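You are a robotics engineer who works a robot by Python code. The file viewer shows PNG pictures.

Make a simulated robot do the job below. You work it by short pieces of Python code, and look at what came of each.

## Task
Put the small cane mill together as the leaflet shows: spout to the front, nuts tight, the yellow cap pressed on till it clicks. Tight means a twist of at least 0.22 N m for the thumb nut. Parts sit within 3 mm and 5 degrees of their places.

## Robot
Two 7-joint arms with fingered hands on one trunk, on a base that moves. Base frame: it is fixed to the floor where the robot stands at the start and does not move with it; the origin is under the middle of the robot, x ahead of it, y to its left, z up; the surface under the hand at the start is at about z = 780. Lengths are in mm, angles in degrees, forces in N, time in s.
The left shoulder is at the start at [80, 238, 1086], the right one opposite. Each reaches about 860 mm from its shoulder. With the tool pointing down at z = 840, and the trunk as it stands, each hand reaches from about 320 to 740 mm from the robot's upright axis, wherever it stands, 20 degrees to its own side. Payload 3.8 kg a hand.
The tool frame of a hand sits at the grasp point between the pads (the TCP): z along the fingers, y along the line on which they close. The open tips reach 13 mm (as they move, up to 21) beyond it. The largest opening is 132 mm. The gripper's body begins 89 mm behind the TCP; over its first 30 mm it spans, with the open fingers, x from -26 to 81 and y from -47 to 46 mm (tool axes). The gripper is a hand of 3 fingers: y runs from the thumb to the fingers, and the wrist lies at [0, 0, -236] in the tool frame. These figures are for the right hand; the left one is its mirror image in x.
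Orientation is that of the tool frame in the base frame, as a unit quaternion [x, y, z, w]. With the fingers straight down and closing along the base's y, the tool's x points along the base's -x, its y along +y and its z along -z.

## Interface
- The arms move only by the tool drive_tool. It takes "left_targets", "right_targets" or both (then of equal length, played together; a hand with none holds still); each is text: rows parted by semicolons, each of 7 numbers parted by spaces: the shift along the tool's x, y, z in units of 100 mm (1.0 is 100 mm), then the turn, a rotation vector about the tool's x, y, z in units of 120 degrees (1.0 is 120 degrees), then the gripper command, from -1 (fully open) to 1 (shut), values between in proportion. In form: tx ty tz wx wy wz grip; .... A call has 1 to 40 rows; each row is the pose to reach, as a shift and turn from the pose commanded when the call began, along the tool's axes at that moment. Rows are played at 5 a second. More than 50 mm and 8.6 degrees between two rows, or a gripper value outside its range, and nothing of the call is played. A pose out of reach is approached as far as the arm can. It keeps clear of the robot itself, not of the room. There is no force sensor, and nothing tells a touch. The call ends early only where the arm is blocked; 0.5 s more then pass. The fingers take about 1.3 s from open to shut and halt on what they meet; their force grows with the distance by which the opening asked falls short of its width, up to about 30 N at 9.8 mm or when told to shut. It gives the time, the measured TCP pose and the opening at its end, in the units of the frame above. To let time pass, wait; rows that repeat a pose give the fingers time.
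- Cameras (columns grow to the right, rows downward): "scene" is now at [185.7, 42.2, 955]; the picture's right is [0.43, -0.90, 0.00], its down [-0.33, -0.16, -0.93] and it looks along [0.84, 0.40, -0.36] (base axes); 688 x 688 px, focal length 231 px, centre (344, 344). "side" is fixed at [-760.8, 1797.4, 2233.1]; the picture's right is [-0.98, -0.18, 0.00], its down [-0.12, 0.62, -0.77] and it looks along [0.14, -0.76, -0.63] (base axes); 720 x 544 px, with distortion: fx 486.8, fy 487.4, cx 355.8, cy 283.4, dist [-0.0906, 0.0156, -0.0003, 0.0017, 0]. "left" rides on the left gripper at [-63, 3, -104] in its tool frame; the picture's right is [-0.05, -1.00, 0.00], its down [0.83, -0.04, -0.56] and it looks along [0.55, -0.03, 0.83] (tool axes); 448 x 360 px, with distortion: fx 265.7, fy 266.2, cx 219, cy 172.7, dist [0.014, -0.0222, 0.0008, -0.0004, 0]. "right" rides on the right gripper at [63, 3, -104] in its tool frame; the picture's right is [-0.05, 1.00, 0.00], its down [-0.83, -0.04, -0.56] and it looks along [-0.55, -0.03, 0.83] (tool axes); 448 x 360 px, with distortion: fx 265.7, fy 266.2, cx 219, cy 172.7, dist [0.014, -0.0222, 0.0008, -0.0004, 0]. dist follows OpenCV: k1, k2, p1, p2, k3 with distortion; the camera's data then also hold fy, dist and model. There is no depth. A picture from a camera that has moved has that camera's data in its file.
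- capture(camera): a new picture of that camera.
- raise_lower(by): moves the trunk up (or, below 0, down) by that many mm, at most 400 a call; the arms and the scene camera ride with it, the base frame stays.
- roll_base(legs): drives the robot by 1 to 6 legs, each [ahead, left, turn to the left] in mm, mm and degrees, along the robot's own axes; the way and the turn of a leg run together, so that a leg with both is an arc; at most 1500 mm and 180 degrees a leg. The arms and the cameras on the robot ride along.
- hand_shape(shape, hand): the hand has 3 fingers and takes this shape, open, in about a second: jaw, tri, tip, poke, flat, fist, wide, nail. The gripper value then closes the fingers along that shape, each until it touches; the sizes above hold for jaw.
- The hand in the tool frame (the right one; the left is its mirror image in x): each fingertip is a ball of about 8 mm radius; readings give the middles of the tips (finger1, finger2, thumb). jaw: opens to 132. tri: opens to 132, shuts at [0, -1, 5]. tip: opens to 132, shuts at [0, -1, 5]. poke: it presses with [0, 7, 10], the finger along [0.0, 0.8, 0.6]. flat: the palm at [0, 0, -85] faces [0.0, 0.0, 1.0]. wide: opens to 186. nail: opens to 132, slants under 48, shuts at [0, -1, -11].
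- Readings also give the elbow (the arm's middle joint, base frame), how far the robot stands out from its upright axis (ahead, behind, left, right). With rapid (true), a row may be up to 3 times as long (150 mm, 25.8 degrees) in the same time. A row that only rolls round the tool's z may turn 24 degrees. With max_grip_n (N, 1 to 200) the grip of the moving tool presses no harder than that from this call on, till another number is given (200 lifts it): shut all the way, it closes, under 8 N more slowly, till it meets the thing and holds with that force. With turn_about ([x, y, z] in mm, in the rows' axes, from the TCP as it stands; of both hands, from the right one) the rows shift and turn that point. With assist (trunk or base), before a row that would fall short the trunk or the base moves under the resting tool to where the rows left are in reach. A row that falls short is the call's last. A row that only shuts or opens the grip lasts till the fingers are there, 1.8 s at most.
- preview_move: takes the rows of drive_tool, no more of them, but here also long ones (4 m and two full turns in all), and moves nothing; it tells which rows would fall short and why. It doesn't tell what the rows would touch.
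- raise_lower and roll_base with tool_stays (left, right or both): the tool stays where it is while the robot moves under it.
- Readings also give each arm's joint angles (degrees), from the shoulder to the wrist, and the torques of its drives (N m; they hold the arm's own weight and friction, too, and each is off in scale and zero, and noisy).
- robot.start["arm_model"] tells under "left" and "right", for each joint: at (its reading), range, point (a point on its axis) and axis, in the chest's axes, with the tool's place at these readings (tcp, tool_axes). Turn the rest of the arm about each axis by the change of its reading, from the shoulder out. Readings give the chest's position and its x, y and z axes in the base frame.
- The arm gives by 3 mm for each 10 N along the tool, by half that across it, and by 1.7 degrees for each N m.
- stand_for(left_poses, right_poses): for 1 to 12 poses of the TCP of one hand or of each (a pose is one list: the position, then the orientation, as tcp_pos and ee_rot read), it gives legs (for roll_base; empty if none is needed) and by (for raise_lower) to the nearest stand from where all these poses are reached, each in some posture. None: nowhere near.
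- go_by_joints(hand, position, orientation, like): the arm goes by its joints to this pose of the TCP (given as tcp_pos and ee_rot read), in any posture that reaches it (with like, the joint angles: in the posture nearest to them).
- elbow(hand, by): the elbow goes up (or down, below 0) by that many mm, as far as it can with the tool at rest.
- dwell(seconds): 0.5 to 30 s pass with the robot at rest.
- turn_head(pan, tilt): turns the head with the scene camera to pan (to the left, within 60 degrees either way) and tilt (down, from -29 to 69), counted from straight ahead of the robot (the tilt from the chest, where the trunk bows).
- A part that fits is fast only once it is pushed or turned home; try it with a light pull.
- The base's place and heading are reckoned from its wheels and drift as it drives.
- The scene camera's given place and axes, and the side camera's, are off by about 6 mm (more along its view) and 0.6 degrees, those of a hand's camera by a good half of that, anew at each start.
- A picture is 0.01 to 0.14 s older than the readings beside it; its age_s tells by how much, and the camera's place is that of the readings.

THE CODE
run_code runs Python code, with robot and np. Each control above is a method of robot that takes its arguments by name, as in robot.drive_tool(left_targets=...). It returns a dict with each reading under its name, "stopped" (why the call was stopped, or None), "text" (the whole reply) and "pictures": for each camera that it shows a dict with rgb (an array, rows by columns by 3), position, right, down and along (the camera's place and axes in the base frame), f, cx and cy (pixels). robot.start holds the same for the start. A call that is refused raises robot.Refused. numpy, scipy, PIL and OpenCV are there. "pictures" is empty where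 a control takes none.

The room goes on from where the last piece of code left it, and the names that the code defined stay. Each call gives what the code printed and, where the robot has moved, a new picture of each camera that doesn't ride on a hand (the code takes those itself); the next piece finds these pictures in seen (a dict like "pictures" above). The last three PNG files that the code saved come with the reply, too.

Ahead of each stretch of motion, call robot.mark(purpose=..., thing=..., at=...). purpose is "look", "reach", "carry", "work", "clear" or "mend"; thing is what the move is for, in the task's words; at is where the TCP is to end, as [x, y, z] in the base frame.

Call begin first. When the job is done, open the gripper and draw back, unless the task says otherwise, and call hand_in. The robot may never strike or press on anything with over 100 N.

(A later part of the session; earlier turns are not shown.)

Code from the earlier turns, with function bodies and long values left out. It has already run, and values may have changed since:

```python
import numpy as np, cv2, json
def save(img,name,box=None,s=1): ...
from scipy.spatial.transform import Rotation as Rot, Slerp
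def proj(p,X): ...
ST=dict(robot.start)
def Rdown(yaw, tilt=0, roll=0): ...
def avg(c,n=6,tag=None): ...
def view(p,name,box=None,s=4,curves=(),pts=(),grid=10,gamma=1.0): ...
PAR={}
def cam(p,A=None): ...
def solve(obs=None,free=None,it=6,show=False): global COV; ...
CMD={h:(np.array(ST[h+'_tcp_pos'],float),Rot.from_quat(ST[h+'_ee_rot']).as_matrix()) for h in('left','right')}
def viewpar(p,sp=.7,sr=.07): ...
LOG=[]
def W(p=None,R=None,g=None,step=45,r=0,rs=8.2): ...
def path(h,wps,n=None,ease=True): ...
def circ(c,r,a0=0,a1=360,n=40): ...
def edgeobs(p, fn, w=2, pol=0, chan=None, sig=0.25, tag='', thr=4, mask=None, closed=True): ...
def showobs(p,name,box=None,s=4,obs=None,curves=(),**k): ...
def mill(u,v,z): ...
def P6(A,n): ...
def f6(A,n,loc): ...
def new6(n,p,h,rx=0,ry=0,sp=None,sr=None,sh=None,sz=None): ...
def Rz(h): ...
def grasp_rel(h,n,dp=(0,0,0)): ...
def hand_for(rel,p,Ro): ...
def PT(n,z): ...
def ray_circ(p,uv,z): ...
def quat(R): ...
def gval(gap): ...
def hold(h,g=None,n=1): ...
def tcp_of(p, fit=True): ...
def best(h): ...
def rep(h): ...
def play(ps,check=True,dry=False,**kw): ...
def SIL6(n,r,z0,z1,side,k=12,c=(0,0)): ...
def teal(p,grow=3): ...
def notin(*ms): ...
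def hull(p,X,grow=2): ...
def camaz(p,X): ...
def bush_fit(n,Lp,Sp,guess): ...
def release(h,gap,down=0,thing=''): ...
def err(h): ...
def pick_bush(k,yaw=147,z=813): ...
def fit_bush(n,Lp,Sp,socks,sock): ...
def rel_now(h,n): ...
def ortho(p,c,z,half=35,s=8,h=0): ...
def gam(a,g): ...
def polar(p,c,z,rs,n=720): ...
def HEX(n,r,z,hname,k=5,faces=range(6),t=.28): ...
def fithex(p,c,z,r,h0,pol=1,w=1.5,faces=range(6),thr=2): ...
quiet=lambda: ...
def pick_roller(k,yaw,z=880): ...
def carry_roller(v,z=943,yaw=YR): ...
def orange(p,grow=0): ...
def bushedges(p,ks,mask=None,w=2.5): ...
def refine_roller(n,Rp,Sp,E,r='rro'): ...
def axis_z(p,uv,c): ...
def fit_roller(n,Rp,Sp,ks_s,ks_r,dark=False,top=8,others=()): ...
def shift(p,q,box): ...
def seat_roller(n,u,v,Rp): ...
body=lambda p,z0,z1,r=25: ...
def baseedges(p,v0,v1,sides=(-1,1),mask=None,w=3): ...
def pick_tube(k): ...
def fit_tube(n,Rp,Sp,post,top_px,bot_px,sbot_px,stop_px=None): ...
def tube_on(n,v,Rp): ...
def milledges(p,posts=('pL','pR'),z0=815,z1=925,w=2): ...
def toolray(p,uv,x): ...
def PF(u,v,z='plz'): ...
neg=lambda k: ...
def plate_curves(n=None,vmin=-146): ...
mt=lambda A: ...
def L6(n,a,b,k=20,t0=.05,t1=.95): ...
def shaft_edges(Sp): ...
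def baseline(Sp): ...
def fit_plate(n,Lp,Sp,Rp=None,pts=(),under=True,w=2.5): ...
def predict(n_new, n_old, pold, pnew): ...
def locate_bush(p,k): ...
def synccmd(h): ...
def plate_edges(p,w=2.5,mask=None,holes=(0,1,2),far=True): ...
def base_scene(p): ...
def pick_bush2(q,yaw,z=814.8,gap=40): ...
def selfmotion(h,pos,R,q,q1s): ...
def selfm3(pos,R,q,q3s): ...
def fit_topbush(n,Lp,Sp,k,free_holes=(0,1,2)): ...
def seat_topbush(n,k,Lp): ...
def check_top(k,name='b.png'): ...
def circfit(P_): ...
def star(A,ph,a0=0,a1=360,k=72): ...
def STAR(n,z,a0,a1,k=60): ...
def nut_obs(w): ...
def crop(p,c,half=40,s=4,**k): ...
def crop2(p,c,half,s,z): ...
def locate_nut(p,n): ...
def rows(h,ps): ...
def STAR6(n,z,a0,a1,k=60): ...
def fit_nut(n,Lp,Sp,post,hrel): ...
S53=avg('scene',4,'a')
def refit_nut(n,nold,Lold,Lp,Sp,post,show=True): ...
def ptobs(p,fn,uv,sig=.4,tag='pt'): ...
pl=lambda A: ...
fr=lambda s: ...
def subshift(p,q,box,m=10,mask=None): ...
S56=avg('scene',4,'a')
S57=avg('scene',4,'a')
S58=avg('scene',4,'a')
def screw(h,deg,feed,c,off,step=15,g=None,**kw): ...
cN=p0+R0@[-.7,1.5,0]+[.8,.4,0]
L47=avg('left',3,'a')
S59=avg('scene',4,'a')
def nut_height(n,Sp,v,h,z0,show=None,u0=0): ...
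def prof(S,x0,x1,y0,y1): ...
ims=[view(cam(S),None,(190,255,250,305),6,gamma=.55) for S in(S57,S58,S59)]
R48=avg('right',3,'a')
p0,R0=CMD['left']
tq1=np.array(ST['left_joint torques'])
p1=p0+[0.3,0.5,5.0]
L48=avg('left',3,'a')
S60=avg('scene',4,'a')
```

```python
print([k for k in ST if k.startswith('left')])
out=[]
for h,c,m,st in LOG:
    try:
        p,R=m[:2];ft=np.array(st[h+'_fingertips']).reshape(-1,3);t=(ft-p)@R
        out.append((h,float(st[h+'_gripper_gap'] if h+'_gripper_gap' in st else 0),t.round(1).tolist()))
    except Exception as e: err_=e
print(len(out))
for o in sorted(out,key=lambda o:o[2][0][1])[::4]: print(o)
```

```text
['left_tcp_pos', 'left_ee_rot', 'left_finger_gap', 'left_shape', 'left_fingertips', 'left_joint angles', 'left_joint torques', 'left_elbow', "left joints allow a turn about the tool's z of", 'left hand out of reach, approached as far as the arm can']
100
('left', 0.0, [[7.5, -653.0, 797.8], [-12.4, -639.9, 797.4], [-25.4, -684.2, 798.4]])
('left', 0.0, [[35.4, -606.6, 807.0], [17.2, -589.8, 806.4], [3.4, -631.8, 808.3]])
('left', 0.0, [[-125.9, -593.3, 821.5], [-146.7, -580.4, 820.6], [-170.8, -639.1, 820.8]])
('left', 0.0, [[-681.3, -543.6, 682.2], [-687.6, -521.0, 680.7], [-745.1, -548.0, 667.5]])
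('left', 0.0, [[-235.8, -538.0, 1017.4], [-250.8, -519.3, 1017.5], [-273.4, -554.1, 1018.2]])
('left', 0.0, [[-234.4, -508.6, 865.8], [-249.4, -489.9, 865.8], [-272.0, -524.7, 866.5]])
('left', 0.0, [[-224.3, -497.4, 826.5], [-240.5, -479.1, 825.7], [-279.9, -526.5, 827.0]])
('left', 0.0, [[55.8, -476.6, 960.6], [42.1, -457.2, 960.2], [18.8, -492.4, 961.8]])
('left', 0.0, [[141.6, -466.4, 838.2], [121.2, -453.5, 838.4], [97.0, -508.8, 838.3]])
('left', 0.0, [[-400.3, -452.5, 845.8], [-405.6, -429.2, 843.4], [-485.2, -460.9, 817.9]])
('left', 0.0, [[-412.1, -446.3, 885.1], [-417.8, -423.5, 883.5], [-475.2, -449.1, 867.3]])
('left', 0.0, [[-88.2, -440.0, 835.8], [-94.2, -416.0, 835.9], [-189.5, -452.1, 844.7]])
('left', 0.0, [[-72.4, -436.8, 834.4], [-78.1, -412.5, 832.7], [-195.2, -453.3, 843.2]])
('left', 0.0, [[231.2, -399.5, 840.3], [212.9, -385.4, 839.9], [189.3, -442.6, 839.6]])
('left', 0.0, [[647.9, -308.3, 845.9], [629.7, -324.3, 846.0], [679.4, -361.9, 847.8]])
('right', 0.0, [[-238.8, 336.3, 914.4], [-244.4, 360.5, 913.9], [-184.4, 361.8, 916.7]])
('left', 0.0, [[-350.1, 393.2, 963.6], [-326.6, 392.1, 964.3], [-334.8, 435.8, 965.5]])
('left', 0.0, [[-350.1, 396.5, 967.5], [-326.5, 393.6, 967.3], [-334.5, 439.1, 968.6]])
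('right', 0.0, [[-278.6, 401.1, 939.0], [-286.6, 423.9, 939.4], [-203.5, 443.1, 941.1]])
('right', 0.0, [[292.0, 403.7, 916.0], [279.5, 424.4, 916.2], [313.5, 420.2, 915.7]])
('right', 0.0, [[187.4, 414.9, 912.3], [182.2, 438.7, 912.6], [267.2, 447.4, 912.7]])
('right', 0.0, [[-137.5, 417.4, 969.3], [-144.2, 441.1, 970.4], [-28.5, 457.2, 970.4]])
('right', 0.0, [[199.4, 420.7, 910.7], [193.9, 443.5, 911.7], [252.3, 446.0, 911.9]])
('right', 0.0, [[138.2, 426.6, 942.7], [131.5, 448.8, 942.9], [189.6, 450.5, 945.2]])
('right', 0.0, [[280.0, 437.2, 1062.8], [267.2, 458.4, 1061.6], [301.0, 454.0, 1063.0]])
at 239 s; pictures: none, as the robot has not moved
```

```python
out=[(round(float(st[h+'_finger_gap']),0),st[h+'_shape'],np.array(st[h+'_fingertips']).reshape(-1,3).round(0).tolist()) for h,c,m,st in LOG]
for o in sorted(out,key=lambda o:o[0])[::4]: print(o)
print(ST['left_fingertips'],ST["left joints allow a turn about the tool's z of"])
```

```text
(14.0, 'jaw', [[12.0, 12.0, 5.0], [-12.0, 18.0, 5.0], [-0.0, -16.0, 4.0]])
(16.0, 'jaw', [[11.0, 16.0, 4.0], [-12.0, 14.0, 4.0], [-0.0, -15.0, 4.0]])
(23.0, 'jaw', [[-11.0, 20.0, 5.0], [12.0, 19.0, 5.0], [0.0, -20.0, 5.0]])
(24.0, 'jaw', [[-12.0, 22.0, 4.0], [12.0, 20.0, 5.0], [0.0, -19.0, 4.0]])
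(25.0, 'jaw', [[-12.0, 19.0, 5.0], [12.0, 20.0, 5.0], [-0.0, -20.0, 4.0]])
(25.0, 'jaw', [[-12.0, 19.0, 5.0], [13.0, 19.0, 5.0], [-0.0, -20.0, 4.0]])
(25.0, 'jaw', [[-11.0, 19.0, 5.0], [11.0, 21.0, 4.0], [1.0, -20.0, 3.0]])
(26.0, 'jaw', [[-12.0, 21.0, 3.0], [12.0, 21.0, 5.0], [1.0, -19.0, 3.0]])
(28.0, 'jaw', [[-12.0, 21.0, 5.0], [12.0, 22.0, 5.0], [0.0, -22.0, 4.0]])
(28.0, 'jaw', [[-12.0, 21.0, 5.0], [12.0, 20.0, 5.0], [0.0, -22.0, 4.0]])
(28.0, 'jaw', [[-12.0, 21.0, 5.0], [13.0, 21.0, 4.0], [0.0, -21.0, 4.0]])
(40.0, 'jaw', [[12.0, 27.0, 5.0], [-12.0, 29.0, 5.0], [-0.0, -28.0, 4.0]])
(41.0, 'jaw', [[12.0, 29.0, 5.0], [-12.0, 29.0, 4.0], [0.0, -28.0, 4.0]])
(41.0, 'jaw', [[12.0, 28.0, 5.0], [-11.0, 29.0, 5.0], [0.0, -28.0, 3.0]])
(42.0, 'jaw', [[12.0, 28.0, 5.0], [-11.0, 29.0, 5.0], [1.0, -29.0, 3.0]])
(43.0, 'jaw', [[-12.0, 30.0, 6.0], [12.0, 30.0, 6.0], [0.0, -31.0, 4.0]])
(45.0, 'jaw', [[-12.0, 30.0, 4.0], [12.0, 30.0, 6.0], [0.0, -31.0, 4.0]])
(46.0, 'jaw', [[-12.0, 31.0, 5.0], [12.0, 32.0, 5.0], [-1.0, -32.0, 4.0]])
(48.0, 'jaw', [[-12.0, 32.0, 6.0], [11.0, 32.0, 5.0], [0.0, -32.0, 4.0]])
(48.0, 'jaw', [[-12.0, 33.0, 5.0], [12.0, 34.0, 5.0], [0.0, -32.0, 4.0]])
(67.0, 'jaw', [[12.0, 42.0, 5.0], [-12.0, 42.0, 5.0], [-0.0, -43.0, 4.0]])
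(68.0, 'jaw', [[12.0, 42.0, 5.0], [-12.0, 42.0, 5.0], [-0.0, -43.0, 4.0]])
(71.0, 'jaw', [[-12.0, 44.0, 5.0], [12.0, 44.0, 6.0], [0.0, -45.0, 5.0]])
(81.0, 'jaw', [[-12.0, 48.0, 5.0], [13.0, 48.0, 5.0], [-0.0, -54.0, 4.0]])
(112.0, 'jaw', [[-11.0, 64.0, 4.0], [12.0, 65.0, 5.0], [1.0, -66.0, 4.0]])
[[-11.6, 21.3, 5.4], [12.9, 20.7, 4.3], [0.1, -22.2, 3.8]] [10.0, -330.0]
at 239 s; pictures: none, as the robot has not moved
```

```python
def rollps(p0,R0,deg,z1,c,off,g,step,c0=None):
    n=int(np.ceil(abs(deg)/step-1e-6));o=np.array([off[0],off[1],0.]);c0=p0+R0@o;c1=np.array([c[0],c[1],c0[2]]);ps=[]
    for i in range(1,n+1):
        R=R0@Rot.from_euler('z',deg*i/n,degrees=True).as_matrix();p=c0+(c1-c0)*min(1,i/2)-R@o;p[2]=p0[2]+(z1-p0[2])*i/n
        ps.append((p,R,g))
    return ps
def regrip(h,back,z,c,off,gap=48,n=20,thing='thumb nut'):
    p0,R0=CMD[h];go_=gval(gap)
    ps=[(p0,R0,go_)]+rollps(p0,R0,-back,z,c,off,go_,23.5)
    ps.append((ps[-1][0],ps[-1][1],1.))
    robot.mark(purpose='reach',thing=thing,at=ps[-1][0].tolist())
    return play({h:ps},max_grip_n=n)
def turn(h,deg,z,c,off,step=20,n=20,thing='thumb nut'):
    p0,R0=CMD[h];ps=rollps(p0,R0,deg,z,c,off,1.,step)
    robot.mark(purpose='work',thing=thing,at=ps[-1][0].tolist())
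    r=play({h:ps},max_grip_n=n);print('torques',np.array(ST[h+'_joint torques']),'stopped',r['stopped']);return r
cN=cN+[.4,.3,0];oN=(1.3,.8)
regrip('left',300,962,cN,oN)
L49=avg('left',2,'a');S61=avg('scene',4,'a')
print('gap',ST['left_finger_gap'],'nut in hand cam',subshift(L48,L49,(195,135,240,195)))
if abs(ST['left_finger_gap']-28)<2.5:
    turn('left',300,960.2,cN,oN)
    L50=avg('left',2,'a');S62=avg('scene',4,'a')
    print('scene nut',subshift(S60,S62,(200,262,230,286)),'bush',subshift(S60,S62,(268,275,310,298)),'corner',subshift(S60,S62,(182,288,200,312)))
    save(np.hstack([view(cam(S),None,(180,245,250,305),8,gamma=.55) for S in(S60,S62)]),'a.png')
    save(np.hstack([view(cam(L),None,(150,70,290,230),4,gamma=.7) for L in(L49,L50)]),'b.png')
else: view(cam(L49),'a.png',(150,70,290,230),4,gamma=.7)
```

```text
left cmd [363.  390.4 962. ] yaw 347.0 d [ 0.2  0.4 -0.6] fk [0.4 0.3 0.1] rot [-0.2  0.3 -0.2] gap 26.9 q [96, 69, -68, 121, -83, 89, 140] t 244.8
gap 26.9 nut in hand cam [-2.05  2.43  0.63]
left cmd [362.6 389.  960.2] yaw 47.0 d [-0.1 -1.2  0.8] fk [ 0.9 -1.5  0.5] rot [-0.1  0.4 -0.3] gap 26.3 q [89, 66, -59, 120, -86, 95, -159] t 248.2
torques [12.65  4.24  6.79 -1.22 -0.54 -0.12 -0.09] stopped None
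scene nut [ 0.52 -0.02  0.98] bush [ 0.03 -1.25  0.98] corner [ 0.21 -0.94  0.98]
at 248 s; pictures: scene, side, a.png, b.png
```

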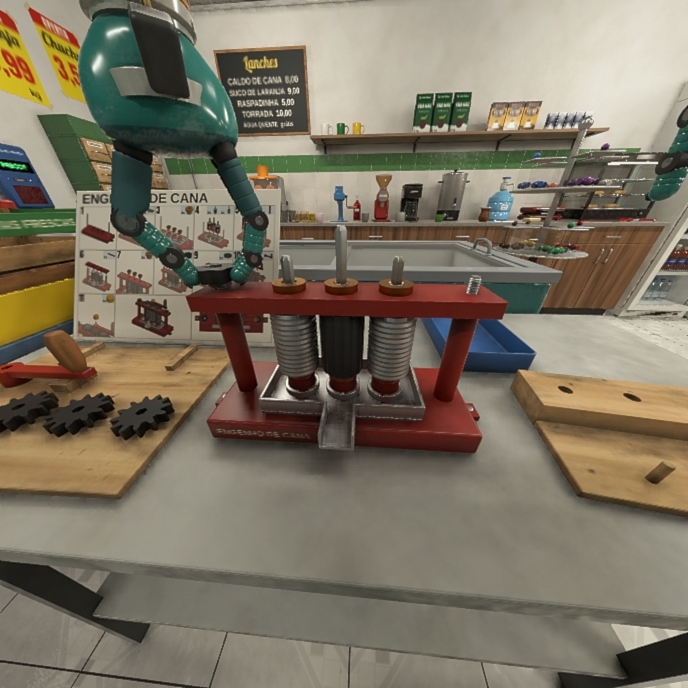

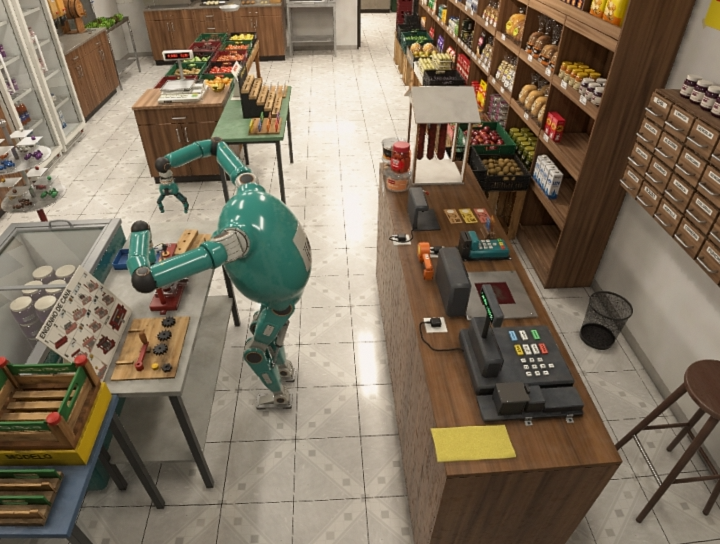

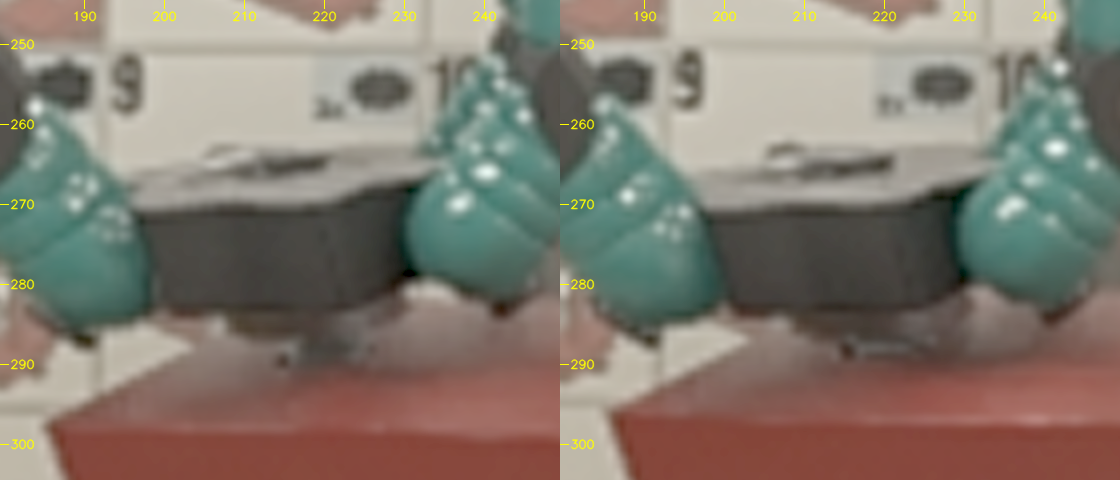

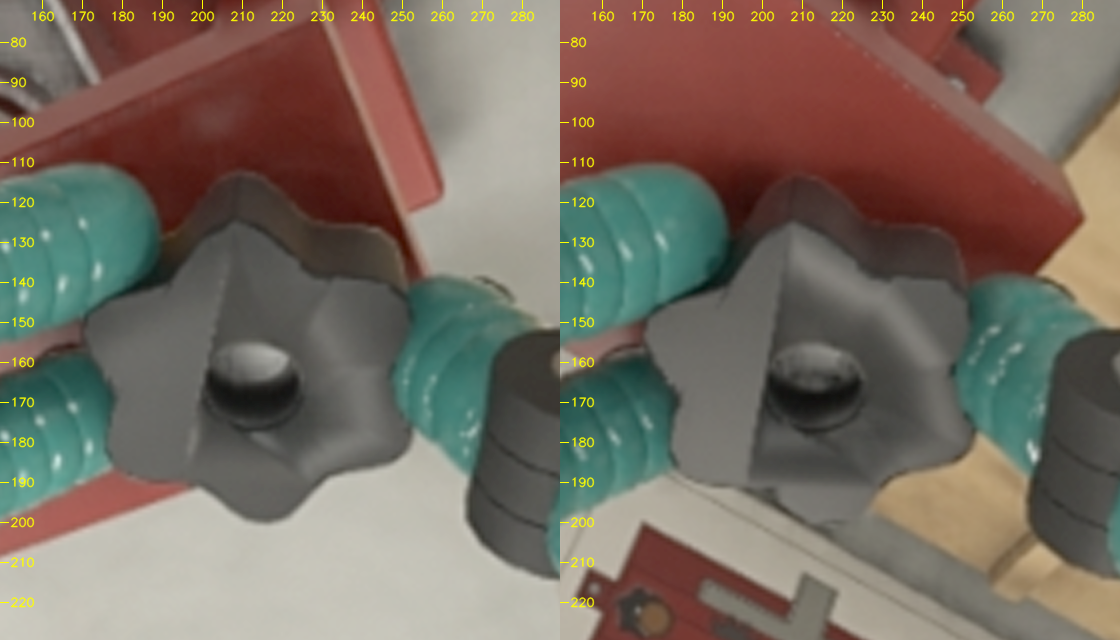

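```python
cN=cN+[.2,-.2,0];oN=(1.0,1.2)
regrip('left',304,960.8,cN,oN)
L51=avg('left',2,'a')
print('gap',ST['left_finger_gap'])
if abs(ST['left_finger_gap']-27)<2.5:
    turn('left',304,959.2,cN,oN)
    L52=avg('left',2,'a');S63=avg('scene',4,'a')
    print('scene nut',subshift(S62,S63,(202,262,228,286)),'bush',subshift(S62,S63,(268,275,310,298)),'corner',subshift(S62,S63,(182,288,200,312)))
    save(np.hstack([view(cam(S),None,(180,245,250,305),8,gamma=.55) for S in(S62,S63)]),'a.png')
    save(np.hstack([view(cam(L),None,(150,70,290,230),4,gamma=.7) for L in(L51,L52)]),'b.png')
else: view(cam(L51),'a.png',(150,70,290,230),4,gamma=.7)
```

```text
left cmd [363.4 390.5 960.8] yaw 351.0 d [-0.7  0.3  0.2] fk [ 0.  -0.1 -0.6] rot [ 0.1  0.  -0.3] gap 27.9 q [95, 69, -67, 120, -84, 90, 144] t 253.8
gap 27.9
left cmd [362.7 389.3 959.2] yaw 47.0 d [ 0.1 -1.2  0.3] fk [-0.2  0.2 -0.4] rot [-0.1  0.2 -0.1] gap 27.3 q [88, 66, -59, 120, -86, 95, -159] t 257.5
torques [11.94  5.67  6.73 -0.85 -0.64  0.44 -0.08] stopped None
scene nut [1.8  4.2  0.92] bush [0.12 2.82 0.98] corner [0.59 2.82 0.95]
at 257 s; pictures: scene, side, a.png, b.png
```

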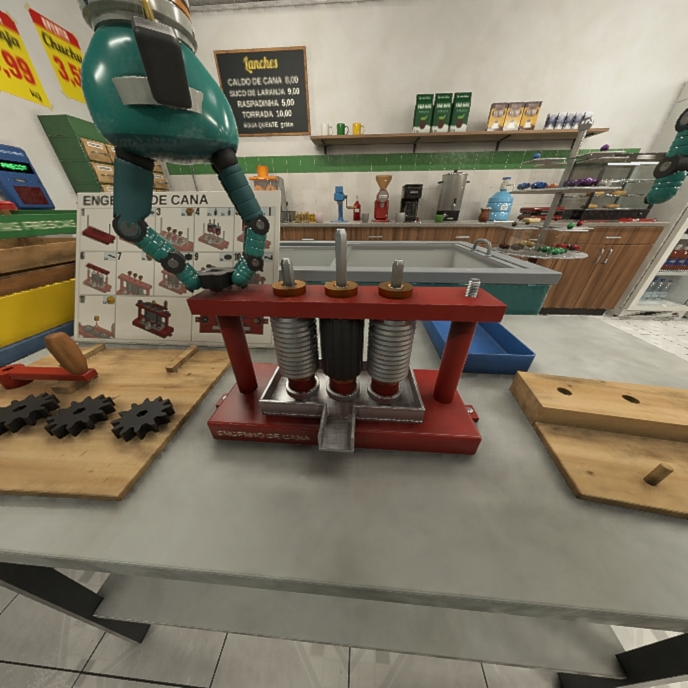

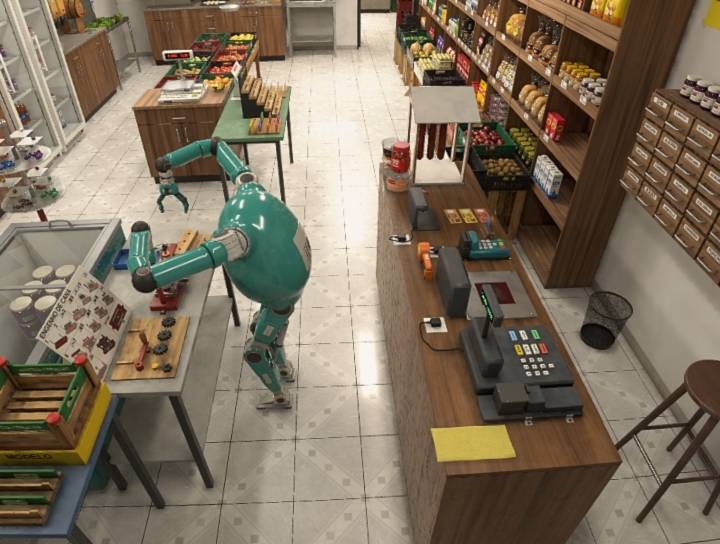

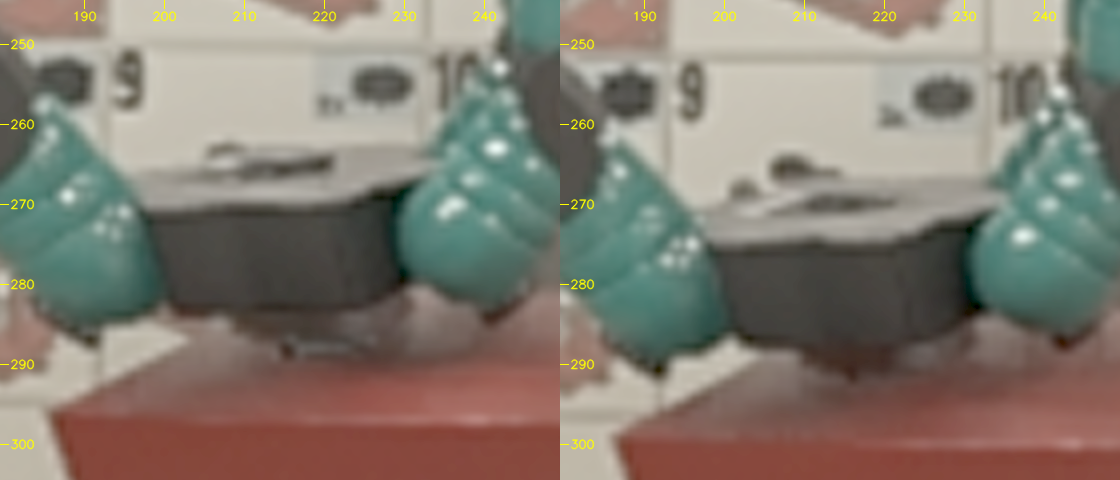

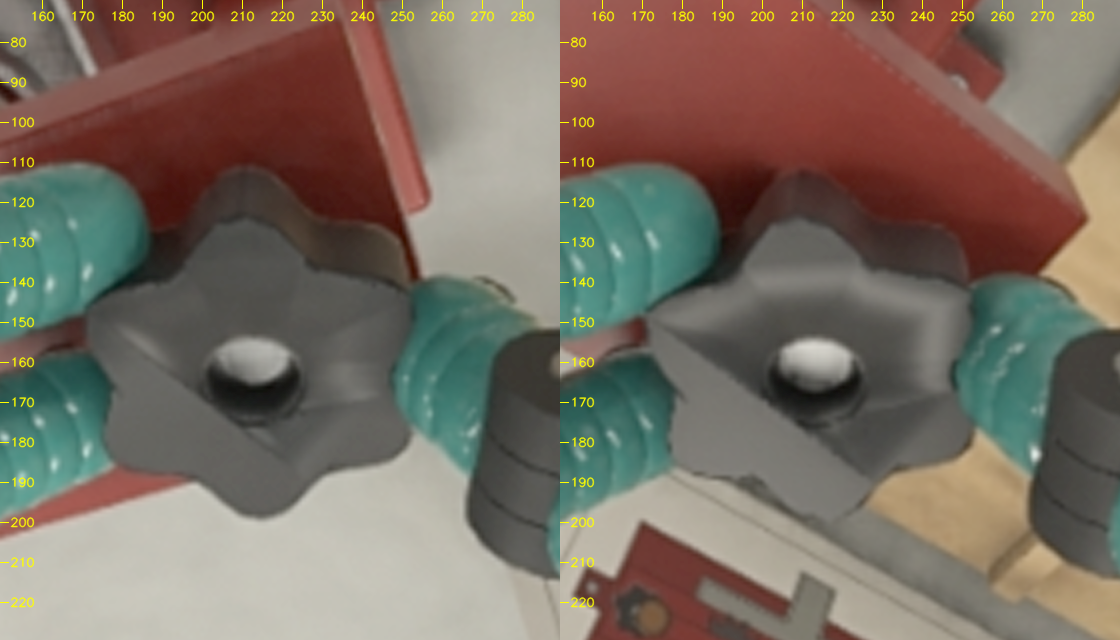

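```python
regrip('left',304,959.6,cN,oN)
L53=avg('left',2,'a')
print('gap',ST['left_finger_gap'])
tot=0
def tq7(h='left'): return ST[h+'_joint torques'][6]
if abs(ST['left_finger_gap']-27)<2.5:
    turn('left',130,958.8,cN,oN);tot=130
    while abs(tq7())<.2 and tot<300:
        turn('left',22,CMD['left'][0][2]-.1,cN,oN,step=22);tot+=22
    print('turned',tot)
L54=avg('left',2,'a');S64=avg('scene',4,'a')
save(np.hstack([view(cam(S),None,(180,245,250,305),8,gamma=.55) for S in(S63,S64)]),'a.png')
save(np.hstack([view(cam(L),None,(150,70,290,230),4,gamma=.7) for L in(L53,L54)]),'b.png')
```

```text
left cmd [363.4 390.5 959.6] yaw 351.0 d [-0.2 -0.8  1.6] fk [-0.2 -0.5 -0.3] rot [-0.1  0.2 -0.2] gap 27.9 q [95, 69, -68, 120, -84, 89, 144] t 262.8
gap 27.9
left cmd [365.8 388.9 958.8] yaw 221.0 d [1.7 1.1 1. ] fk [1.  0.6 1. ] rot [ 0.3 -0.  -0.1] gap 27.8 q [93, 67, -64, 120, -85, 92, 15] t 264.9
torques [11.91  4.23  7.51 -0.68  0.08 -0.4  -0.08] stopped None
left cmd [365.6 388.4 958.7] yaw 199.0 d [0.6 0.  0.1] fk [0.8 0.8 0.7] rot [ 0.2  0.1 -0.2] gap 27.8 q [92, 67, -62, 120, -85, 93, -7] t 265.7
torques [11.96  3.7   7.2  -0.66 -0.06 -0.05 -0.08] stopped None
left cmd [365.2 387.9 958.6] yaw 177.0 d [ 1.3 -0.8  0.6] fk [ 2.2 -0.1 -0.1] rot [ 0.3 -0.1  0. ] gap 27.9 q [92, 67, -63, 120, -86, 93, -29] t 266.3
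torques [12.65  4.01  7.39 -0.44  0.   -0.4   0.  ] stopped None
left cmd [364.6 387.7 958.5] yaw 155.0 d [ 0.7 -1.2  1.4] fk [ 1.5 -0.3 -0.6] rot [ 0.1  0.  -0.2] gap 27.4 q [91, 66, -62, 120, -86, 93, -51] t 267.3
torques [12.5   4.19  6.96 -0.58 -0.15 -0.13  0.01] stopped None
left cmd [364.  387.6 958.4] yaw 133.0 d [1.4 0.7 0.4] fk [ 1.9  0.2 -0.3] rot [-0.2  0.2  0.1] gap 27.3 q [90, 66, -61, 120, -86, 94, -73] t 268.0
torques [11.9   4.42  6.67 -0.42 -0.28  0.33 -0.09] stopped None
left cmd [363.5 387.8 958.3] yaw 111.0 d [ 0.9 -1.8  0.3] fk [ 1.1 -0.4 -1. ] rot [ 0.1 -0.  -0.1] gap 27.3 q [89, 66, -60, 120, -86, 94, -95] t 268.7
torques [11.79  5.99  7.11 -1.31 -0.57  0.36 -0.09] stopped None
left cmd [363.  388.2 958.2] yaw 89.0 d [ 0.8 -0.2  1. ] fk [ 0.7 -0.5  0.5] rot [-0.3 -0.2 -0.1] gap 27.2 q [90, 67, -60, 121, -86, 94, -117] t 269.5
torques [11.21  5.74  6.36 -1.05 -0.78  0.36 -0.03] stopped None
left cmd [362.8 388.7 958.1] yaw 67.0 d [ 0.5 -0.3  1.1] fk [ 0.4 -1.4  0.6] rot [-0.1  0.2 -0. ] gap 27.2 q [90, 66, -59, 120, -86, 94, -139] t 270.0
torques [12.45  4.41  6.87 -1.32 -0.63  0.02 -0.06] stopped None
left cmd [362.7 389.3 958. ] yaw 45.0 d [0.2 0.1 0.2] fk [ 0.3 -1.1  0.9] rot [-0.1  0.2 -0.3] gap 27.2 q [89, 66, -58, 121, -86, 95, -161] t 270.7
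torques [12.01  5.25  7.35 -0.85 -0.74 -0.1  -0.08] stopped None
turned 306
at 271 s; pictures: scene, side, a.png, b.png
```

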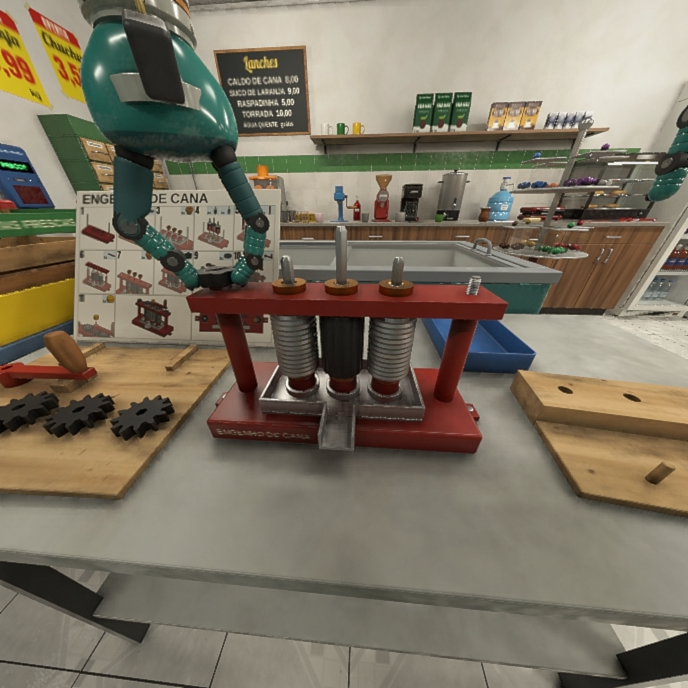

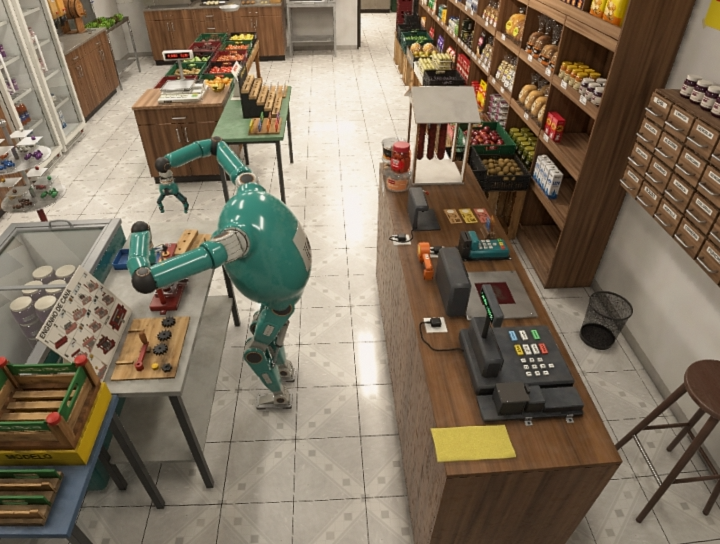

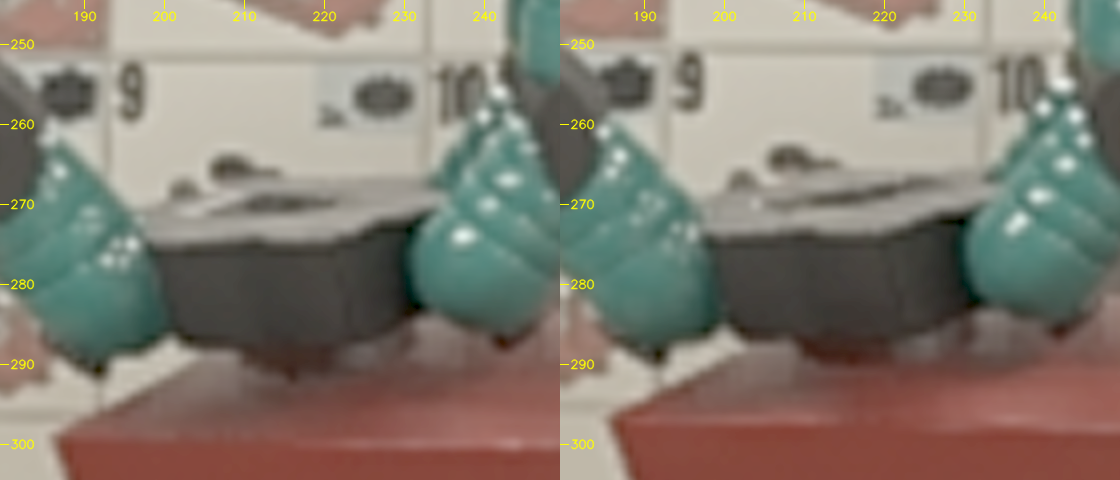

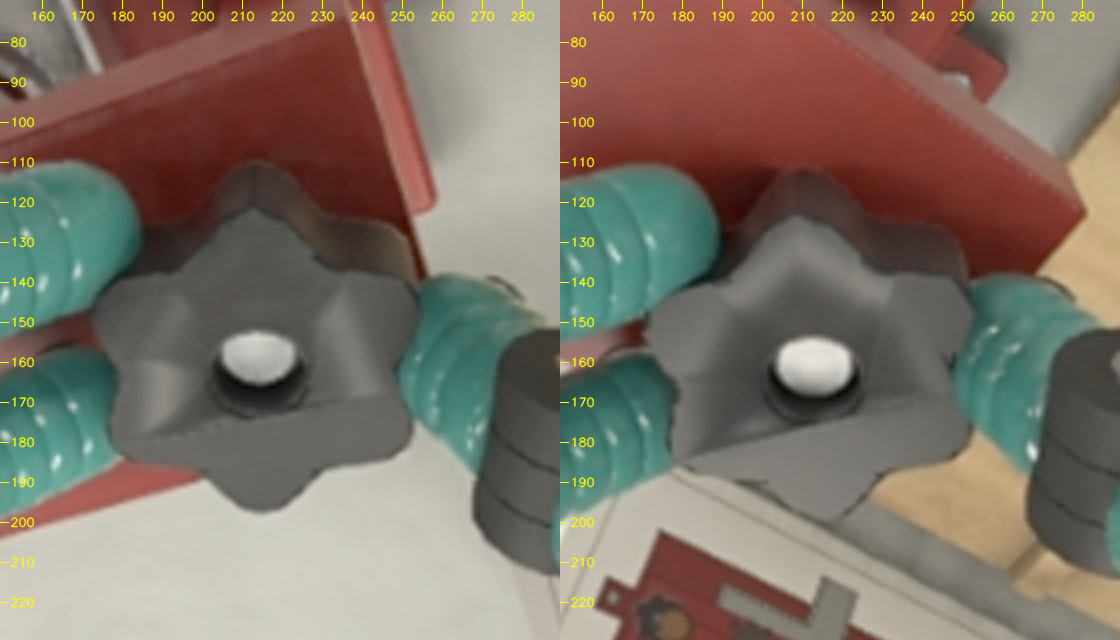

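```python
print('scene nut',subshift(S63,S64,(202,266,228,290)),'bush',subshift(S63,S64,(268,275,310,298)))
cN=cN+[.4,-.1,0]
regrip('left',306,958.6,cN,oN)
L55=avg('left',2,'a')
print('gap',ST['left_finger_gap'])
tot=0
if abs(ST['left_finger_gap']-27)<2.5:
    while tot<290:
        turn('left',24,CMD['left'][0][2]-.08,cN,oN,step=12.1);tot+=24
        if abs(tq7())>.2: break
    print('turned',tot)
L56=avg('left',2,'a');S65=avg('scene',4,'a')
save(np.hstack([view(cam(S),None,(180,245,250,305),8,gamma=.55) for S in(S64,S65)]),'a.png')
save(np.hstack([view(cam(L),None,(150,70,290,230),4,gamma=.7) for L in(L55,L56)]),'b.png')
```

```text
scene nut [-0.23 -1.01  0.97] bush [-0.08 -2.23  0.98]
left cmd [363.8 390.4 958.6] yaw 351.0 d [ 1.4 -0.5  0. ] fk [ 0.6 -0.7 -0. ] rot [-0.1  0.   0.1] gap 28.8 q [94, 68, -66, 120, -84, 90, 144] t 276.6
gap 28.8
left cmd [364.5 390.6 958.5] yaw 327.0 d [ 1.1 -0.5  0.2] fk [ 0.4 -0.3  0.3] rot [-0.1  0.1  0.2] gap 28.3 q [93, 68, -65, 120, -84, 90, 121] t 277.5
torques [13.1   5.31  7.81 -0.76 -0.43  0.07 -0.06] stopped None
left cmd [365.1 390.6 958.4] yaw 303.0 d [-1.2 -0.1  0.4] fk [ 0.4 -1.   0.7] rot [0.  0.2 0.1] gap 28.0 q [94, 68, -66, 120, -84, 90, 97] t 278.8
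torques [13.21  4.39  7.77 -0.57 -0.08  0.07  0.  ] stopped None
left cmd [365.7 390.2 958.4] yaw 279.0 d [-1.5  0.3  0.5] fk [ 0.2 -0.2  1. ] rot [-0.2  0.2 -0.1] gap 27.8 q [93, 68, -64, 120, -84, 91, 72] t 279.7
torques [13.8   4.49  8.89 -0.69 -0.11  0.07 -0.01] stopped None
left cmd [366.1 389.7 958.3] yaw 255.0 d [-0.8  0.5 -0.7] fk [ 0.1 -0.3  0.4] rot [ 0.2  0.3 -0. ] gap 28.1 q [92, 67, -63, 120, -85, 92, 49] t 280.7
torques [14.88  4.48  8.88 -0.97 -0.18 -0.01 -0.07] stopped None
left cmd [366.2 389.1 958.2] yaw 231.0 d [-0.7  0.7 -0.8] fk [0.4 0.2 0.7] rot [0.2 0.  0.1] gap 28.1 q [92, 67, -63, 120, -85, 92, 25] t 281.5
torques [13.41  4.5   8.32 -0.68 -0.31  0.1  -0.01] stopped None
left cmd [366.1 388.5 958.1] yaw 207.0 d [-0.7 -0.8  1.5] fk [0.6 0.3 0.6] rot [ 0.3 -0.  -0.1] gap 27.2 q [92, 67, -62, 120, -86, 93, 1] t 282.3
torques [14.21  4.27  8.7  -0.42 -0.23 -0.29 -0.08] stopped None
left cmd [365.7 387.9 958. ] yaw 183.0 d [-0.1  0.3  1.1] fk [-0.2 -0.1 -0.3] rot [0.2 0.  0.1] gap 27.7 q [92, 67, -63, 120, -85, 93, -23] t 283.1
torques [13.17  3.34  8.48 -0.77 -0.12 -0.57 -0.01] stopped None
left cmd [365.1 387.6 958. ] yaw 159.0 d [-0.3  0.4 -0.8] fk [-0.3 -0.3 -0.6] rot [-0.   0.2  0.1] gap 27.8 q [91, 67, -61, 120, -85, 93, -47] t 283.9
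torques [11.9   4.3   7.31  0.46  0.39 -0.18 -0.06] stopped None
left cmd [364.5 387.5 957.9] yaw 135.0 d [-0.6 -1.   0.6] fk [-0.8 -0.4  1.1] rot [-0.  -0.   0.2] gap 28.0 q [90, 67, -61, 120, -86, 93, -70] t 284.7
torques [12.09  4.03  6.73  0.28  0.64  0.01 -0.01] stopped None
left cmd [363.9 387.7 957.8] yaw 111.0 d [-0.8 -0.7  0.3] fk [-1.3 -0.5  1.5] rot [-0.2  0.  -0.1] gap 27.3 q [90, 66, -60, 121, -86, 94, -95] t 285.6
torques [11.97  5.07  7.06 -0.22  0.13  0.47 -0.07] stopped None
left cmd [363.4 388.1 957.7] yaw 87.0 d [-0.7 -0.7  0.4] fk [-1.4 -0.7  1.2] rot [ 0.1  0.1 -0.2] gap 27.6 q [89, 66, -59, 121, -86, 95, -118] t 286.5
torques [12.51  5.59  8.16 -0.2  -0.1  -0.02 -0.13] stopped None
left cmd [363.1 388.7 957.6] yaw 63.0 d [-1.  -1.2  0.5] fk [-1.6 -0.2  1.2] rot [-0.  -0.2  0.1] gap 27.1 q [89, 67, -60, 121, -86, 94, -142] t 287.5
torques [13.37  4.55  8.14 -1.28 -0.55  0.04 -0.19] stopped None
left cmd [363.1 389.4 957.6] yaw 39.0 d [-2.2 -1.1  0.3] fk [-1.7 -1.6  0.2] rot [-0.3 -0.1  0.4] gap 26.5 q [88, 66, -59, 121, -86, 95, -166] t 288.3
torques [13.22  4.52  8.39 -1.23 -0.76 -0.05 -0.35] stopped None
turned 312
at 288 s; pictures: scene, side, a.png, b.png
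```

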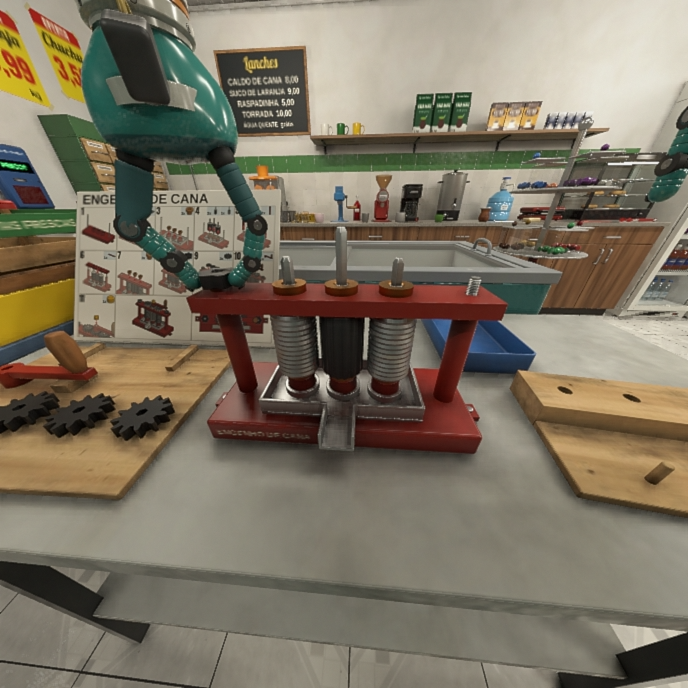

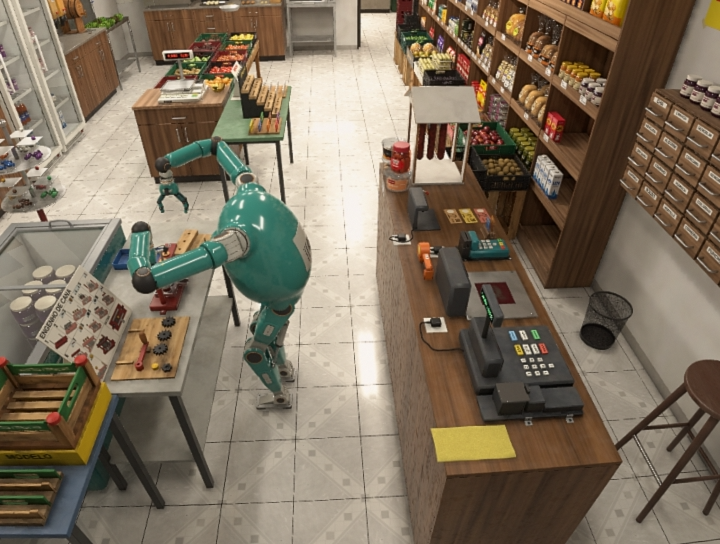

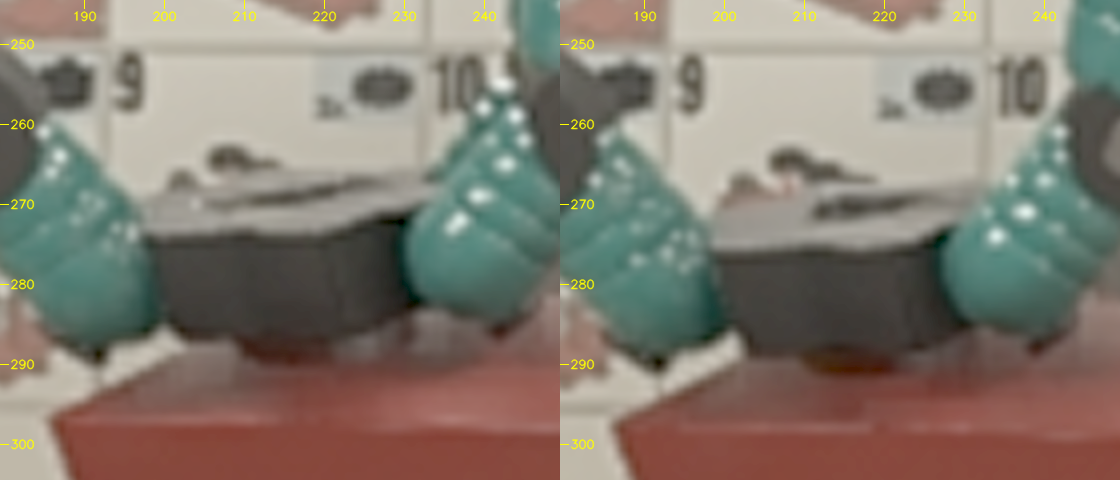

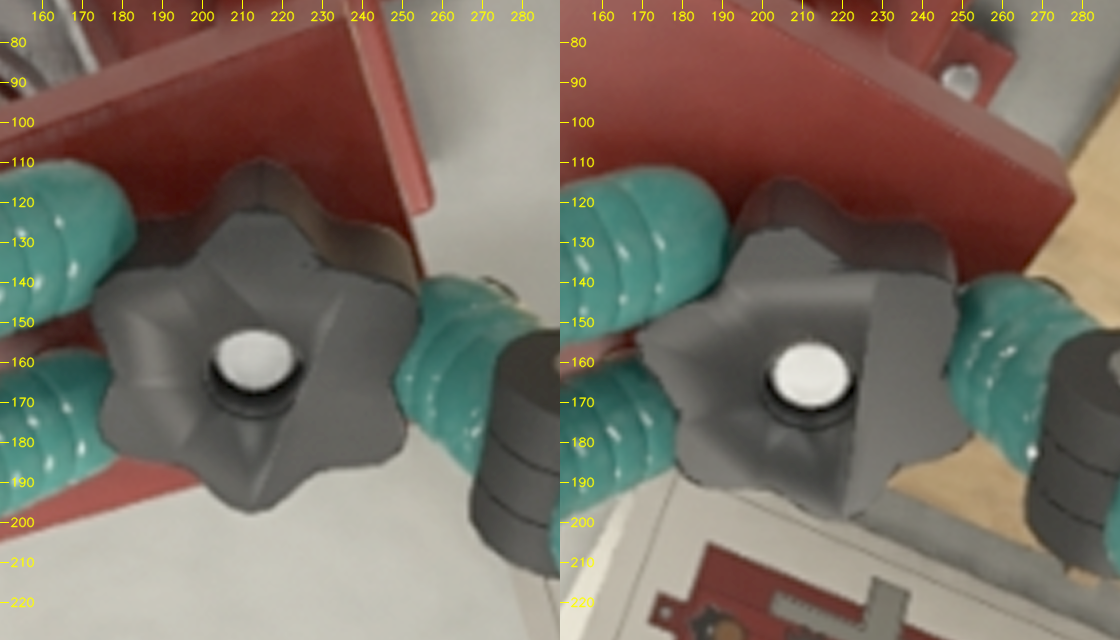

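```python
cN=cN+[-.9,-.6,0]
regrip('left',70,957.8,cN,oN,n=24)
print('gap',ST['left_finger_gap'],'tq',tq7())
L57=avg('left',2,'a');tot=0
if abs(ST['left_finger_gap']-27)<2.5:
    for a in(24,12,10,10):
        turn('left',a,CMD['left'][0][2]-.04,cN,oN,step=12.1,n=24);tot+=a
        if abs(tq7())>.46: break
    print('turned',tot)
L58=avg('left',2,'a')
save(np.hstack([view(cam(L),None,(150,70,290,230),4,gamma=.7) for L in(L57,L58)]),'b.png')
```

```text
left cmd [362.9 387.1 957.8] yaw 109.0 d [0.2 0.4 1.2] fk [0.2 0.8 1.4] rot [-0.1  0.1 -0.4] gap 27.1 q [89, 66, -60, 120, -86, 94, -97] t 291.9
gap 27.1 tq 0.04
left cmd [362.5 387.6 957.8] yaw 85.0 d [-0.1 -0.9  0.7] fk [-1.8 -0.7 -0. ] rot [0.  0.3 0.6] gap 26.3 q [90, 67, -61, 121, -85, 94, -120] t 292.8
torques [12.12  5.1   6.98 -0.44 -0.27  0.77 -0.45] stopped None
left cmd [362.3 387.9 957.7] yaw 73.0 d [-0.6 -2.1  1.1] fk [-2.2 -1.2  0.2] rot [ 0.  -0.1  0.9] gap 26.2 q [90, 67, -60, 121, -86, 94, -131] t 293.4
torques [12.34  6.02  7.49 -0.53 -0.79  0.55 -0.64] stopped None
turned 36
at 293 s; pictures: scene, side, b.png
```

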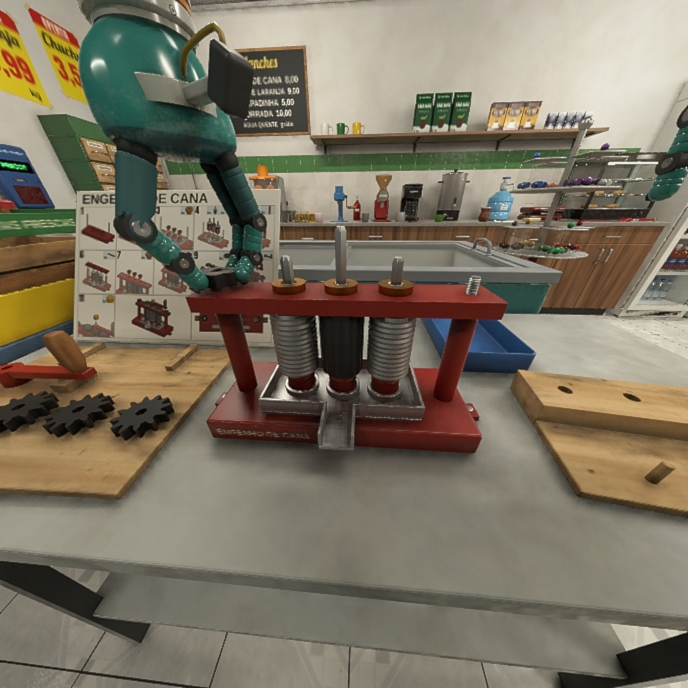

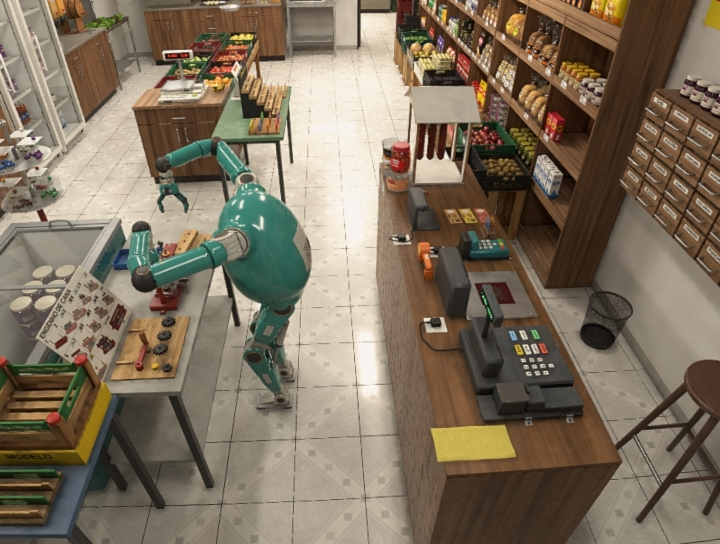

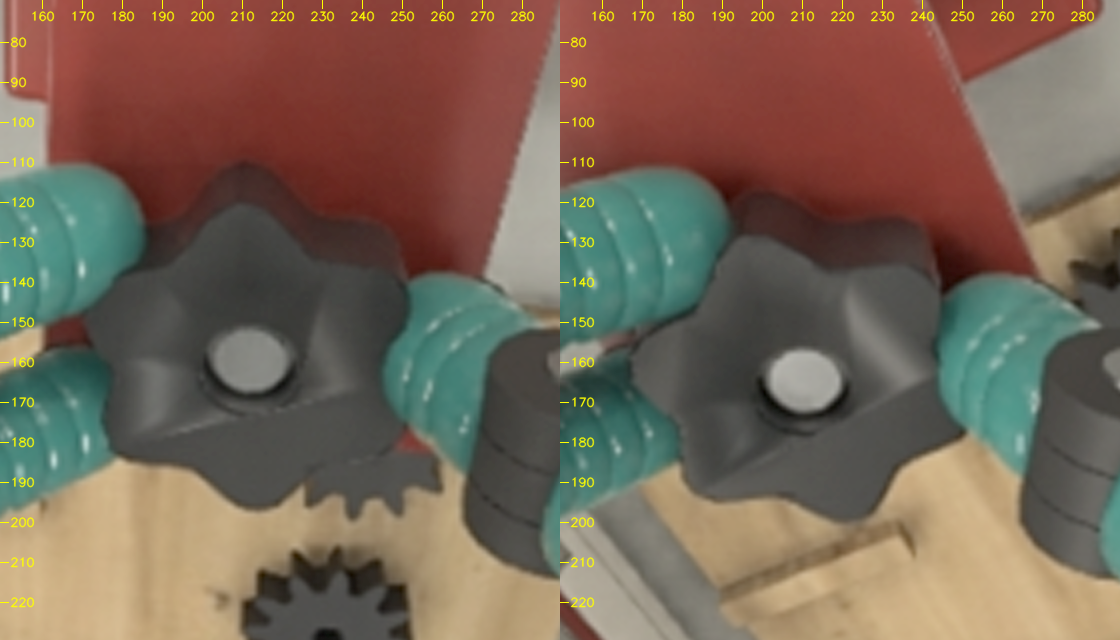

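```python
print({k:round(PAR[k],2) for k in PAR if k.startswith('n2') or k.startswith('nr') or k.startswith('nz')})
p0,R0=CMD['left'];c2=np.array([177.4,730.4,0]);Rn=Rdown(326.4);pn=c2-3.0*Rn[:,1]
g46=gval(46)
wps=[W(p0+[0,0,45],Rdown(73),g46,step=25,r=20),W([300,530,985],Rdown(73+110),r=60,rs=20),W([200,700,900],Rdown(73+225),r=40,rs=20),W(pn+[0,0,850],Rn,rs=20)]
ps=path('left',wps)
back=[(pn+[0,0,806],Rn,g46),(pn+[0,0,900],Rn,g46),(np.array([300,530,1030.]),Rdown(335),g46),(mill(-10,60,1045),Rdown(345),g46),(mill(0,-125.4,1030),Rdown(350),g46),(mill(0,-125.4,975),Rdown(350),g46)]
r=robot.preview_move(left_targets=rows('left',ps+back));print(len(ps),r['text'][:600])
```

```text
{'nz': np.float64(805.04), 'n2x': np.float64(177.38), 'n2y': np.float64(730.44), 'nr': np.float64(17.16), 'nzl': np.float64(807.27), 'nzb': np.float64(794.23), 'nri': np.float64(5.19), 'n2h': np.float64(26.41), 'nzh': np.float64(807.22)}
16 every row is in reach
left fingertips at the last pose, as now bent (base frame): [[409.0, 130.0, 971.0], [432.0, 121.0, 970.0], [428.0, 165.0, 972.0]]
at 293 s; pictures: scene, side
```

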